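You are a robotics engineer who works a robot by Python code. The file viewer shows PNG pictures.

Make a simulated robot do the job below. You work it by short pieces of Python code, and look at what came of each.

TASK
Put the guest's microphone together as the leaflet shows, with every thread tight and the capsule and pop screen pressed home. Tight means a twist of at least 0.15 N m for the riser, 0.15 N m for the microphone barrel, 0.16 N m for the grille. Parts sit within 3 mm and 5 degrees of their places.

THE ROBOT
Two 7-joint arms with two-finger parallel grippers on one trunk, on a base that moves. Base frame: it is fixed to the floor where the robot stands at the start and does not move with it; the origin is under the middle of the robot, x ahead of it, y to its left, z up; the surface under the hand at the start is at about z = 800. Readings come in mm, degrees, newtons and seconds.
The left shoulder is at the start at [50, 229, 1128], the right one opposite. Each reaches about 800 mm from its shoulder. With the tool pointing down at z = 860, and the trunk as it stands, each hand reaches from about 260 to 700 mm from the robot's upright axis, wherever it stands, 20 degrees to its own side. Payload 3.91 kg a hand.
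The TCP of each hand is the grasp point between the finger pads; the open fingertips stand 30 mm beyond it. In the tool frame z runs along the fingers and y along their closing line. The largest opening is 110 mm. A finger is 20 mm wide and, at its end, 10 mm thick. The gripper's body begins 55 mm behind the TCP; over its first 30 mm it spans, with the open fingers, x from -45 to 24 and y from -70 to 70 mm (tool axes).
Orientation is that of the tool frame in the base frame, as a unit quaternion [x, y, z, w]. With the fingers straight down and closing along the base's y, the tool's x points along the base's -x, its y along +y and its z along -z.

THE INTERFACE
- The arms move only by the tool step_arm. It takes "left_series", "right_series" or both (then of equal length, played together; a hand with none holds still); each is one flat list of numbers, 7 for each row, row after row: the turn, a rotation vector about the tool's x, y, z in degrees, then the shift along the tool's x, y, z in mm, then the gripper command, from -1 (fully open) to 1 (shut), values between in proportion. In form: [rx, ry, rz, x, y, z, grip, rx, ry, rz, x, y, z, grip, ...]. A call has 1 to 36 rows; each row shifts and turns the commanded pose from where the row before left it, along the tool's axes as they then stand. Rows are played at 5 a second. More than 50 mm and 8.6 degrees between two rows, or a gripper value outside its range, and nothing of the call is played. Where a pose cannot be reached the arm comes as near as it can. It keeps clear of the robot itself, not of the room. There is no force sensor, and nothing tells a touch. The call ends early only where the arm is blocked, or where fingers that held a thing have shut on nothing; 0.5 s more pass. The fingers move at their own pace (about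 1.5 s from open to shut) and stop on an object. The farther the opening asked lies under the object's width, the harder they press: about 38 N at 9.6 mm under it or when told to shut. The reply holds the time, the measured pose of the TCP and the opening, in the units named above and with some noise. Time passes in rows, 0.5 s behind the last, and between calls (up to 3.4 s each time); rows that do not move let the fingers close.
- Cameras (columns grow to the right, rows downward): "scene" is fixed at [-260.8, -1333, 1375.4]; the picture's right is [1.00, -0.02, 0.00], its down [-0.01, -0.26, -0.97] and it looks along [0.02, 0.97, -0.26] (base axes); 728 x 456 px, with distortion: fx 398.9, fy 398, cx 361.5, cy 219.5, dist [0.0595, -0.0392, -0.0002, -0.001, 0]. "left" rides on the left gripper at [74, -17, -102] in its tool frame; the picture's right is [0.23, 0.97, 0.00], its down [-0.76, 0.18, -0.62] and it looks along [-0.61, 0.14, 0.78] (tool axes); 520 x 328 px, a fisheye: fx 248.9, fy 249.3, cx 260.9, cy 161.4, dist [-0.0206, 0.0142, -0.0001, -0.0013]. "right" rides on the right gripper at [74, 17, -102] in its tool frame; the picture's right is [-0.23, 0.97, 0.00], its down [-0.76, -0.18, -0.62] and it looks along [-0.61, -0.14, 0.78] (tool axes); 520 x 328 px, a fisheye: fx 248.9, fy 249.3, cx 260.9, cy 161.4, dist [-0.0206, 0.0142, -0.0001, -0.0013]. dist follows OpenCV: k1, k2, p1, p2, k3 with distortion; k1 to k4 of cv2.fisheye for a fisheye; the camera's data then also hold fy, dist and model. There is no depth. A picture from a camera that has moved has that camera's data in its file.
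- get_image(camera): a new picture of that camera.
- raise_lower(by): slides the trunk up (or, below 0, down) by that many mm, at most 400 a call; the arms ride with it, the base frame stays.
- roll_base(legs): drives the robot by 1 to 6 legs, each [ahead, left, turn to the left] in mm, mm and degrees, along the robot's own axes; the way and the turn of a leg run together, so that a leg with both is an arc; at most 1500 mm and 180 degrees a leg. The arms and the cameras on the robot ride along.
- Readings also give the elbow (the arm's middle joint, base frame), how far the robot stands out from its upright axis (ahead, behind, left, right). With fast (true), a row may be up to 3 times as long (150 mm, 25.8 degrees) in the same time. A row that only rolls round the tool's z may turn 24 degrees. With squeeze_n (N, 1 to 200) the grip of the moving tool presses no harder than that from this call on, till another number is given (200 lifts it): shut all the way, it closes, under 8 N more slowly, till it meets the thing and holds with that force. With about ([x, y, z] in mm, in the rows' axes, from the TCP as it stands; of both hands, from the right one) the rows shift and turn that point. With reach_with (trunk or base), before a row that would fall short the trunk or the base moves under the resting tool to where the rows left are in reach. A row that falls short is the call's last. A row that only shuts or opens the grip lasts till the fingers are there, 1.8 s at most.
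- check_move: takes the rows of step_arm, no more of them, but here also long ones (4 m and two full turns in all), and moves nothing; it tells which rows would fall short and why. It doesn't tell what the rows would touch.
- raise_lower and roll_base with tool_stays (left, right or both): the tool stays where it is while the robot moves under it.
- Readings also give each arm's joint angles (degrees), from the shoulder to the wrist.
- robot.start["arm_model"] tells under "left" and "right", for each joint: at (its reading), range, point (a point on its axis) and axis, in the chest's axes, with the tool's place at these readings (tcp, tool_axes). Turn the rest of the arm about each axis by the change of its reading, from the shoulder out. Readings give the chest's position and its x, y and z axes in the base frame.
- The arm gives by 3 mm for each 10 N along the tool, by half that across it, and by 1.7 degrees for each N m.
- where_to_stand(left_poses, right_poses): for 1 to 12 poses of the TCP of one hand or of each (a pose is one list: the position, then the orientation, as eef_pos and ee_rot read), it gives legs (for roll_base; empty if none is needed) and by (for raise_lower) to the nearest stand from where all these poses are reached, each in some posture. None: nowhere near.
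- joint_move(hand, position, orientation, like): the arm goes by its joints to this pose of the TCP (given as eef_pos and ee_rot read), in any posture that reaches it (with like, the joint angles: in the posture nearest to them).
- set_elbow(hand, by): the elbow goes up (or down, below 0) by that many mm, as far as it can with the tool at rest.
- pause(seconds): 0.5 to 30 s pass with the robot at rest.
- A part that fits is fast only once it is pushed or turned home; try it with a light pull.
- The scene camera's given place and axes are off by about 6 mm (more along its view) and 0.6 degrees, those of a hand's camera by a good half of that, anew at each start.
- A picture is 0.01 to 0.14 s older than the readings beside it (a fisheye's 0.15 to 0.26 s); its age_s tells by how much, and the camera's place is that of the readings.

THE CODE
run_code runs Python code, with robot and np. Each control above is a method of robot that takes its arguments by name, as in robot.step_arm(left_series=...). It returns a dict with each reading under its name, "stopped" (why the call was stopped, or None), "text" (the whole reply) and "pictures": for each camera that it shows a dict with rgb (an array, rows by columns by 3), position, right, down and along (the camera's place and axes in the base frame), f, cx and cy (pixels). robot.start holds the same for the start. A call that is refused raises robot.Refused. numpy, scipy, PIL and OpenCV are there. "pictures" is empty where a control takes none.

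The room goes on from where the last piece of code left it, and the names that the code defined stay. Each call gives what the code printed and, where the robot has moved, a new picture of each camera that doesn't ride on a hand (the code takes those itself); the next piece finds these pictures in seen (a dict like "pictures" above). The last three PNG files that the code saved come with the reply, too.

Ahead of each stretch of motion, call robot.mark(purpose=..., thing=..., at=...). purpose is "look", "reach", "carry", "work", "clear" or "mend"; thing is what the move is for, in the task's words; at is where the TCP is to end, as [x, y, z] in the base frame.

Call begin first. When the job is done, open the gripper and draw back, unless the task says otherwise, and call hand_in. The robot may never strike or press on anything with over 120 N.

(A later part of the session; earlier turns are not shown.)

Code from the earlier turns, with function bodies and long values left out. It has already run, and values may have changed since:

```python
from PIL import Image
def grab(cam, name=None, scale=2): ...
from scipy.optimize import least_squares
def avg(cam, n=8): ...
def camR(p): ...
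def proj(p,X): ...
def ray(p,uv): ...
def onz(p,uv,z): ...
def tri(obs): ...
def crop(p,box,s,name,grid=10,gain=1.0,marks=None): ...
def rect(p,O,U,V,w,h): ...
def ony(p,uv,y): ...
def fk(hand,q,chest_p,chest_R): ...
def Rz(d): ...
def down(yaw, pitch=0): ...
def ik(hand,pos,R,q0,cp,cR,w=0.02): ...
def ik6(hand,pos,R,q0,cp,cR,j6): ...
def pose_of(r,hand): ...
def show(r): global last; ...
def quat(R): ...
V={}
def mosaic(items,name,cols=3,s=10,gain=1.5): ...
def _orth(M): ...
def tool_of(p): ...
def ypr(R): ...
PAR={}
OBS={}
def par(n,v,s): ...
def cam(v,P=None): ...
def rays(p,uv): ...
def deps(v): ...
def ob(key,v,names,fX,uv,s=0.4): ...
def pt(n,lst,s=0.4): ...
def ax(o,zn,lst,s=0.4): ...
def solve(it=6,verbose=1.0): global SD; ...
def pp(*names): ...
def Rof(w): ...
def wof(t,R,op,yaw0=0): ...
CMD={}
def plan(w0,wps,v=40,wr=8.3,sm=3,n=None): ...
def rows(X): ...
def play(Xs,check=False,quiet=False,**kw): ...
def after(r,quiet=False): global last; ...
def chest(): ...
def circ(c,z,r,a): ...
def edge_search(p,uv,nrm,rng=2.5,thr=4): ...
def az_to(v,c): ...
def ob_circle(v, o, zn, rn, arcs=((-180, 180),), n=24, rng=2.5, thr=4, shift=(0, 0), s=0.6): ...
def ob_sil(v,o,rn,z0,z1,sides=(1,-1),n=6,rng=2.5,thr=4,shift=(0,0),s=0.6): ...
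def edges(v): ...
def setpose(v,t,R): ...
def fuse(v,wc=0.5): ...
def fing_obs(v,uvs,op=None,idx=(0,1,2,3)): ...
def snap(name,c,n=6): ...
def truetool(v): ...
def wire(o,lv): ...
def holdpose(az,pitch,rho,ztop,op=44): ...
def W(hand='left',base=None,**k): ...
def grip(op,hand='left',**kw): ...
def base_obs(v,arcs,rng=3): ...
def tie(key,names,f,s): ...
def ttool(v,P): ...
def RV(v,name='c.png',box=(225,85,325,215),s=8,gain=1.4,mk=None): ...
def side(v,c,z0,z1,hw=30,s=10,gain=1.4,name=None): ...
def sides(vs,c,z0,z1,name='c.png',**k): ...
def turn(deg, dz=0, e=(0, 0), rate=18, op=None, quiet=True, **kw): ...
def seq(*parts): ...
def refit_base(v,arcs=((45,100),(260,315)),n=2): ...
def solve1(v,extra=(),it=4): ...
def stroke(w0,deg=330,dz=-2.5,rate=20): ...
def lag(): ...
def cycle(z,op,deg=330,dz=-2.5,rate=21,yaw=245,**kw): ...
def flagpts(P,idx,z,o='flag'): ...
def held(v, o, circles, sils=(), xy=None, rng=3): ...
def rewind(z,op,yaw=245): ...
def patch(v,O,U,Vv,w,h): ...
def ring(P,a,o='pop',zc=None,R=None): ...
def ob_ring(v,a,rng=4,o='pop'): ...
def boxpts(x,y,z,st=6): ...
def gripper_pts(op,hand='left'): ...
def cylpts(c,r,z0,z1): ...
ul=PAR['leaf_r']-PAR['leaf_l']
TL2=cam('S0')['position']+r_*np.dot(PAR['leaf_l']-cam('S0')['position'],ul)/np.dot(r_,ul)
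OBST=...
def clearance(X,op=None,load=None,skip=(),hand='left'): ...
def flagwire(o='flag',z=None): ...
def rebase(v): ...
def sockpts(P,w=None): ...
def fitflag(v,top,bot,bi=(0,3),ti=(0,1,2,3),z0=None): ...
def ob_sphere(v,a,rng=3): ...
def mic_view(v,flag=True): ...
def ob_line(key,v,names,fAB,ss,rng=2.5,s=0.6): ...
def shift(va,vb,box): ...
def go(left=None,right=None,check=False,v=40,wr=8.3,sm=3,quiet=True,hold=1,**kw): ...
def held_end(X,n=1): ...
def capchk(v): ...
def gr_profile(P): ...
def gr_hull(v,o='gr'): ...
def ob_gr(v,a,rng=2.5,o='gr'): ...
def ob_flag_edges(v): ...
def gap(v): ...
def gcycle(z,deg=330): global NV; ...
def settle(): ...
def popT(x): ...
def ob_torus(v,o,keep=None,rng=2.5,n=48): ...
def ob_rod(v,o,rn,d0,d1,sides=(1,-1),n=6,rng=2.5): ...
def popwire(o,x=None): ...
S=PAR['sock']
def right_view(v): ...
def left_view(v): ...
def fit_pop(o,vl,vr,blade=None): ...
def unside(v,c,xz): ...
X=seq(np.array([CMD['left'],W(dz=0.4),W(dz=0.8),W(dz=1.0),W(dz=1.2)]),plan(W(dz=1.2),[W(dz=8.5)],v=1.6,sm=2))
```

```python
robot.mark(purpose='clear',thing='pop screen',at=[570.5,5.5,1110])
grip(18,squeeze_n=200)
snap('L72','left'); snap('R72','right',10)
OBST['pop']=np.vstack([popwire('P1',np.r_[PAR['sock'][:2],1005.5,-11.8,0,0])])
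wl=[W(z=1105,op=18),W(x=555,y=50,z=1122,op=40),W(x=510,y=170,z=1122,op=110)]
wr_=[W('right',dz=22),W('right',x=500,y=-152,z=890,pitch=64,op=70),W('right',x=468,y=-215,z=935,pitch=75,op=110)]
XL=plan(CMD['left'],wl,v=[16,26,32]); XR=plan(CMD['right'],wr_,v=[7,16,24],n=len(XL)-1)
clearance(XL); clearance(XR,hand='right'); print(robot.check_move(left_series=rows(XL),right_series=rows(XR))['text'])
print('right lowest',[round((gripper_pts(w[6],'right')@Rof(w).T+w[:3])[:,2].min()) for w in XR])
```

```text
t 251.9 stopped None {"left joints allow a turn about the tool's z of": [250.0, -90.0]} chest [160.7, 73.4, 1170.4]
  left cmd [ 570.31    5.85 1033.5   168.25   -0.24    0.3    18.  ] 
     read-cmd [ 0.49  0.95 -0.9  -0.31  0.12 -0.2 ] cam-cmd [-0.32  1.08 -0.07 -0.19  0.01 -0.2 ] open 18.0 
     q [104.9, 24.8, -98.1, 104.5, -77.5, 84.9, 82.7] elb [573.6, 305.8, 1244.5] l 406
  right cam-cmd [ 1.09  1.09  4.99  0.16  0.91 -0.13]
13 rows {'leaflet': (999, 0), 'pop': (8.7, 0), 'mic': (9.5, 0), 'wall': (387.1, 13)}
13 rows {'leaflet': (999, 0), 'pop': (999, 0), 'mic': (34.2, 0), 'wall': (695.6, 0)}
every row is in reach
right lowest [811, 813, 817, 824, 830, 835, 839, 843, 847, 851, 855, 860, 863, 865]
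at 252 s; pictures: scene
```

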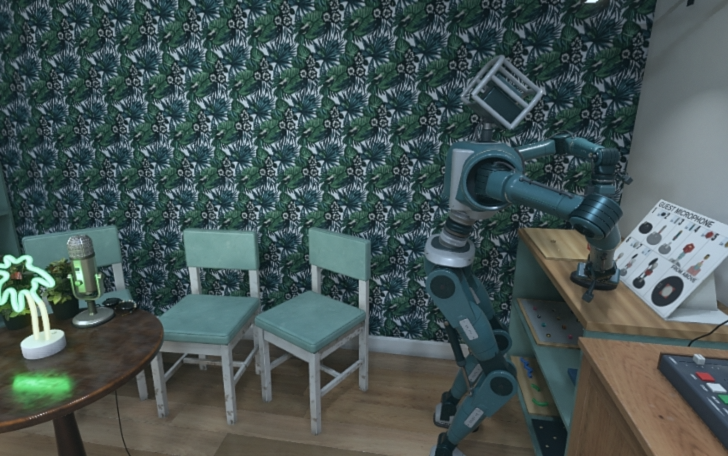

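```python
robot.mark(purpose='clear',thing='microphone',at=[510,170,1122])
play({'left':XL,'right':XR}); settle()
snap('L73','left',10);snap('R73','right',10);deps('L73');deps('R73')
side('R73',PAR['base'],790,1060,hw=90,s=4.2,gain=1.4,name='b.png')
crop(V['L73'],(0,0,520,230),3,'a.png',grid=20,gain=1.2,marks=[proj(cam('L73'),np.vstack([flagwire('mf',PAR['mf_z'][0]),sockpts(PAR),OBST['pop']]))])
Image.fromarray(rect(cam('R73'),TL2,ul,PAR['leaf_l']-TL2,1300,950)).save('c.png')
```

```text
t 255.0 stopped None {"left joints allow a turn about the tool's z of": [260.0, -100.0], "right joints allow a turn about the tool's z of": [310.0, -30.0]} chest [162.6, 73.8, 1171.5]
  left cmd [ 510.    170.   1122.    168.25   -0.24    0.3   110.  ] 
     read-cmd [ 0.8   0.8  -1.8  -0.31  0.22 -0.07] cam-cmd [ 0.86  0.62 -1.19 -0.22  0.11 -0.04] open 109.8 
     q [117.0, 56.3, -88.7, 130.1, -63.1, 97.9, 80.4] elb [501.7, 468.8, 1258.8] l 553
  right cmd [ 468. -215.  935.   60.   75.    0.  110.] 
     read-cmd [ 1.7  -0.6   0.2  -0.17  0.01  0.03] cam-cmd [-0.08 -0.63  0.05  0.27 -0.03 -0.31] open 109.7 
     q [105.4, 69.8, -147.8, 113.7, -157.7, -36.8, -141.7] elb [179.5, -469.4, 1189.3] l -429
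t 255.5 stopped None  chest [162.5, 73.9, 1171.6]
  left cmd [ 510.    170.   1122.    168.25   -0.24    0.3   110.  ] 
     read-cmd [ 1.2   0.6  -1.5  -0.31  0.22 -0.07] cam-cmd [ 1.22  0.45 -0.86 -0.2   0.14 -0.07] open 109.8 
     q [117.0, 56.2, -88.7, 129.9, -63.1, 98.0, 80.3] elb [508.4, 468.1, 1261.1] l 553
  right cam-cmd [-0.   -0.5   0.04  0.38 -0.04 -0.41]
at 255 s; pictures: scene, b.png, a.png, c.png
```

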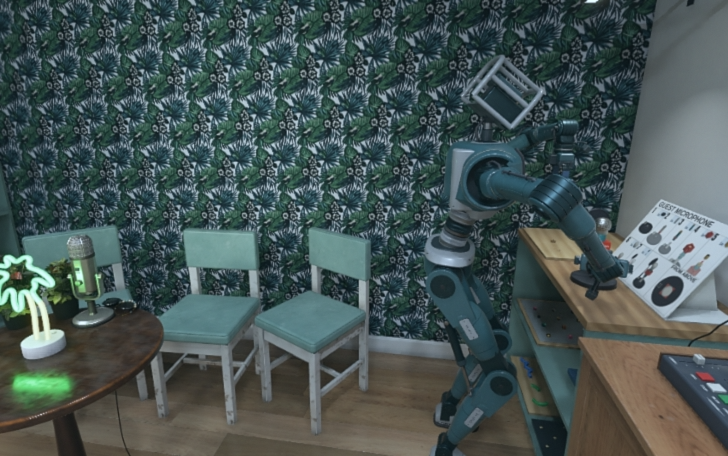

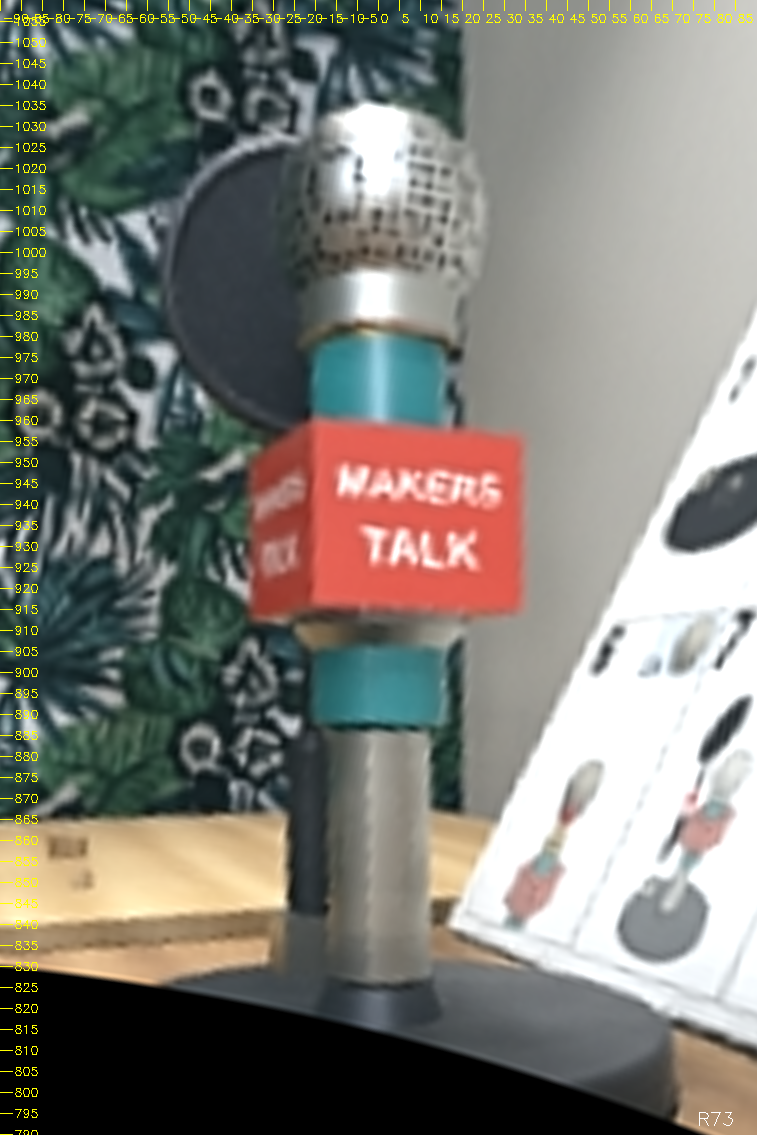

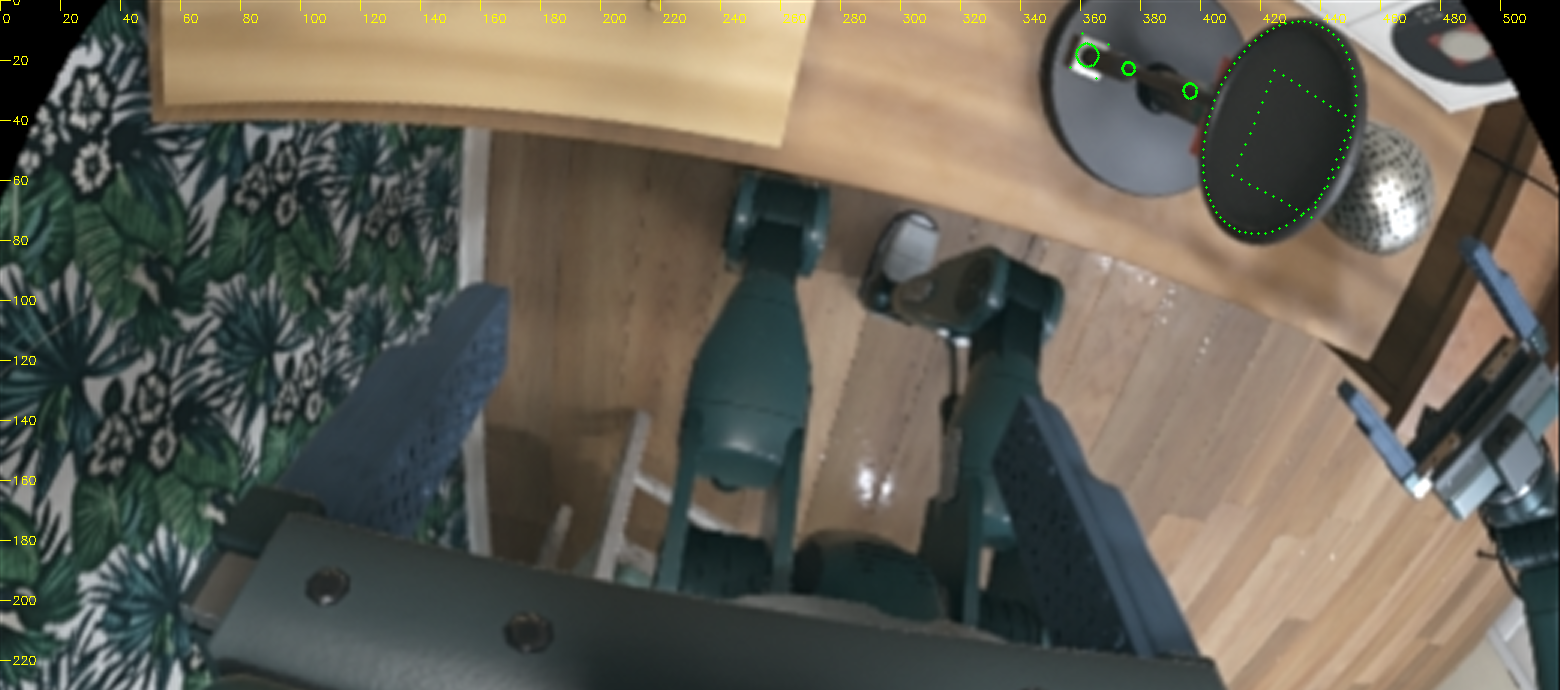

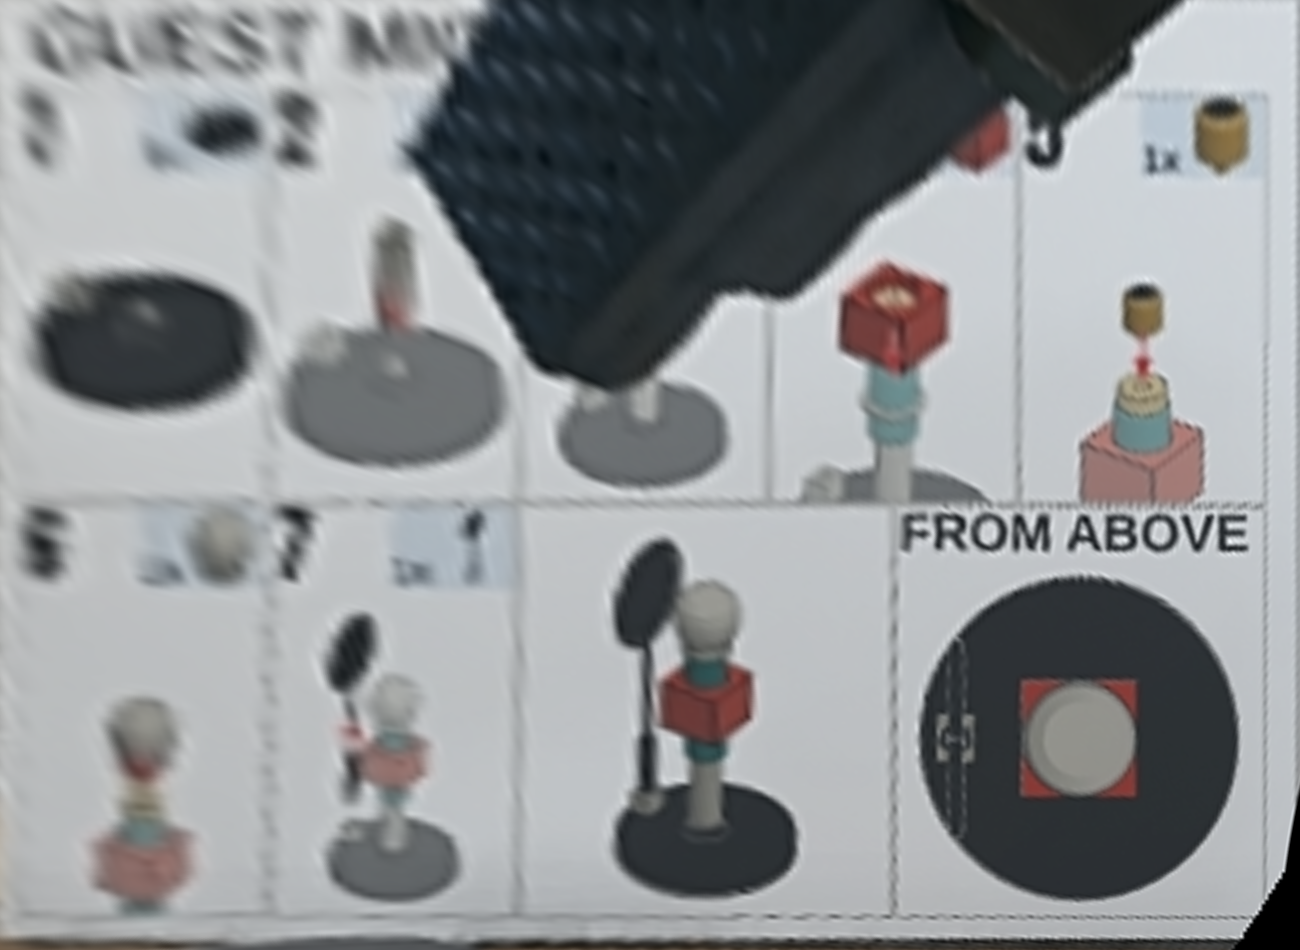

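```python
left_view('L72')
fs=[f for (k,v),(d,f,s) in OBS.items() if v=='L72' and k.startswith('mf')]
y0=PAR['mf_yaw'].copy()
def F(x):
    PAR['mf_yaw']=x.copy(); return np.concatenate([f(PAR) for f in fs])
print('flag yaw',least_squares(F,y0.copy(),loss='cauchy',f_scale=2).x,'slot yaw',PAR['sock_yaw']); PAR['mf_yaw']=y0
crop(V['L72'],(230,10,400,200),5,'a.png',gain=1.4,marks=[proj(cam('L72'),np.vstack([flagwire('mf',PAR['mf_z'][0]),sockpts(PAR),OBST['pop']]))])
Image.fromarray(np.hstack([side('R73',PAR['base'],950,1000,hw=30,s=10,gain=1.3),side('R73',PAR['sock'],815,865,hw=30,s=10,gain=1.8)])).save('b.png')
```

```text
flag yaw [-10.56] slot yaw [-11.87]
at 255 s; pictures: a.png, b.png
```

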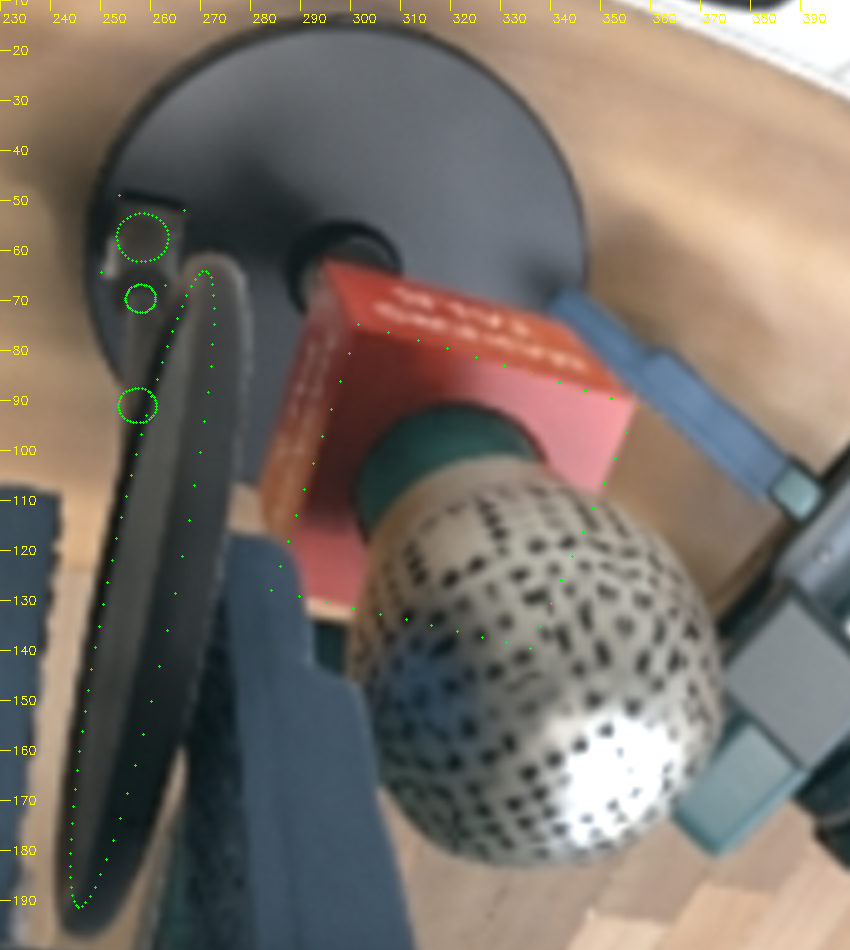

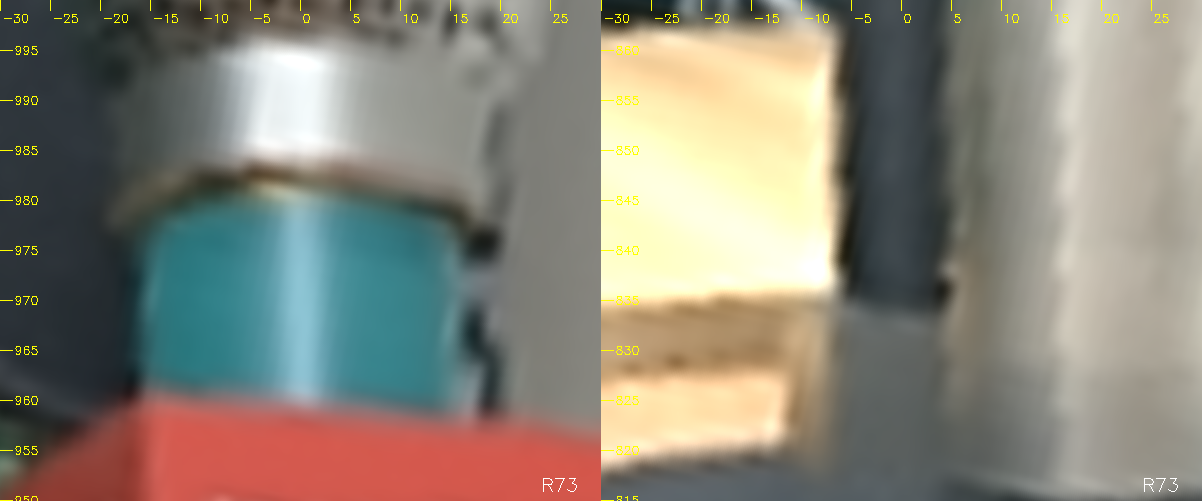

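Request:
hand_in()

```text
Handed in.
```

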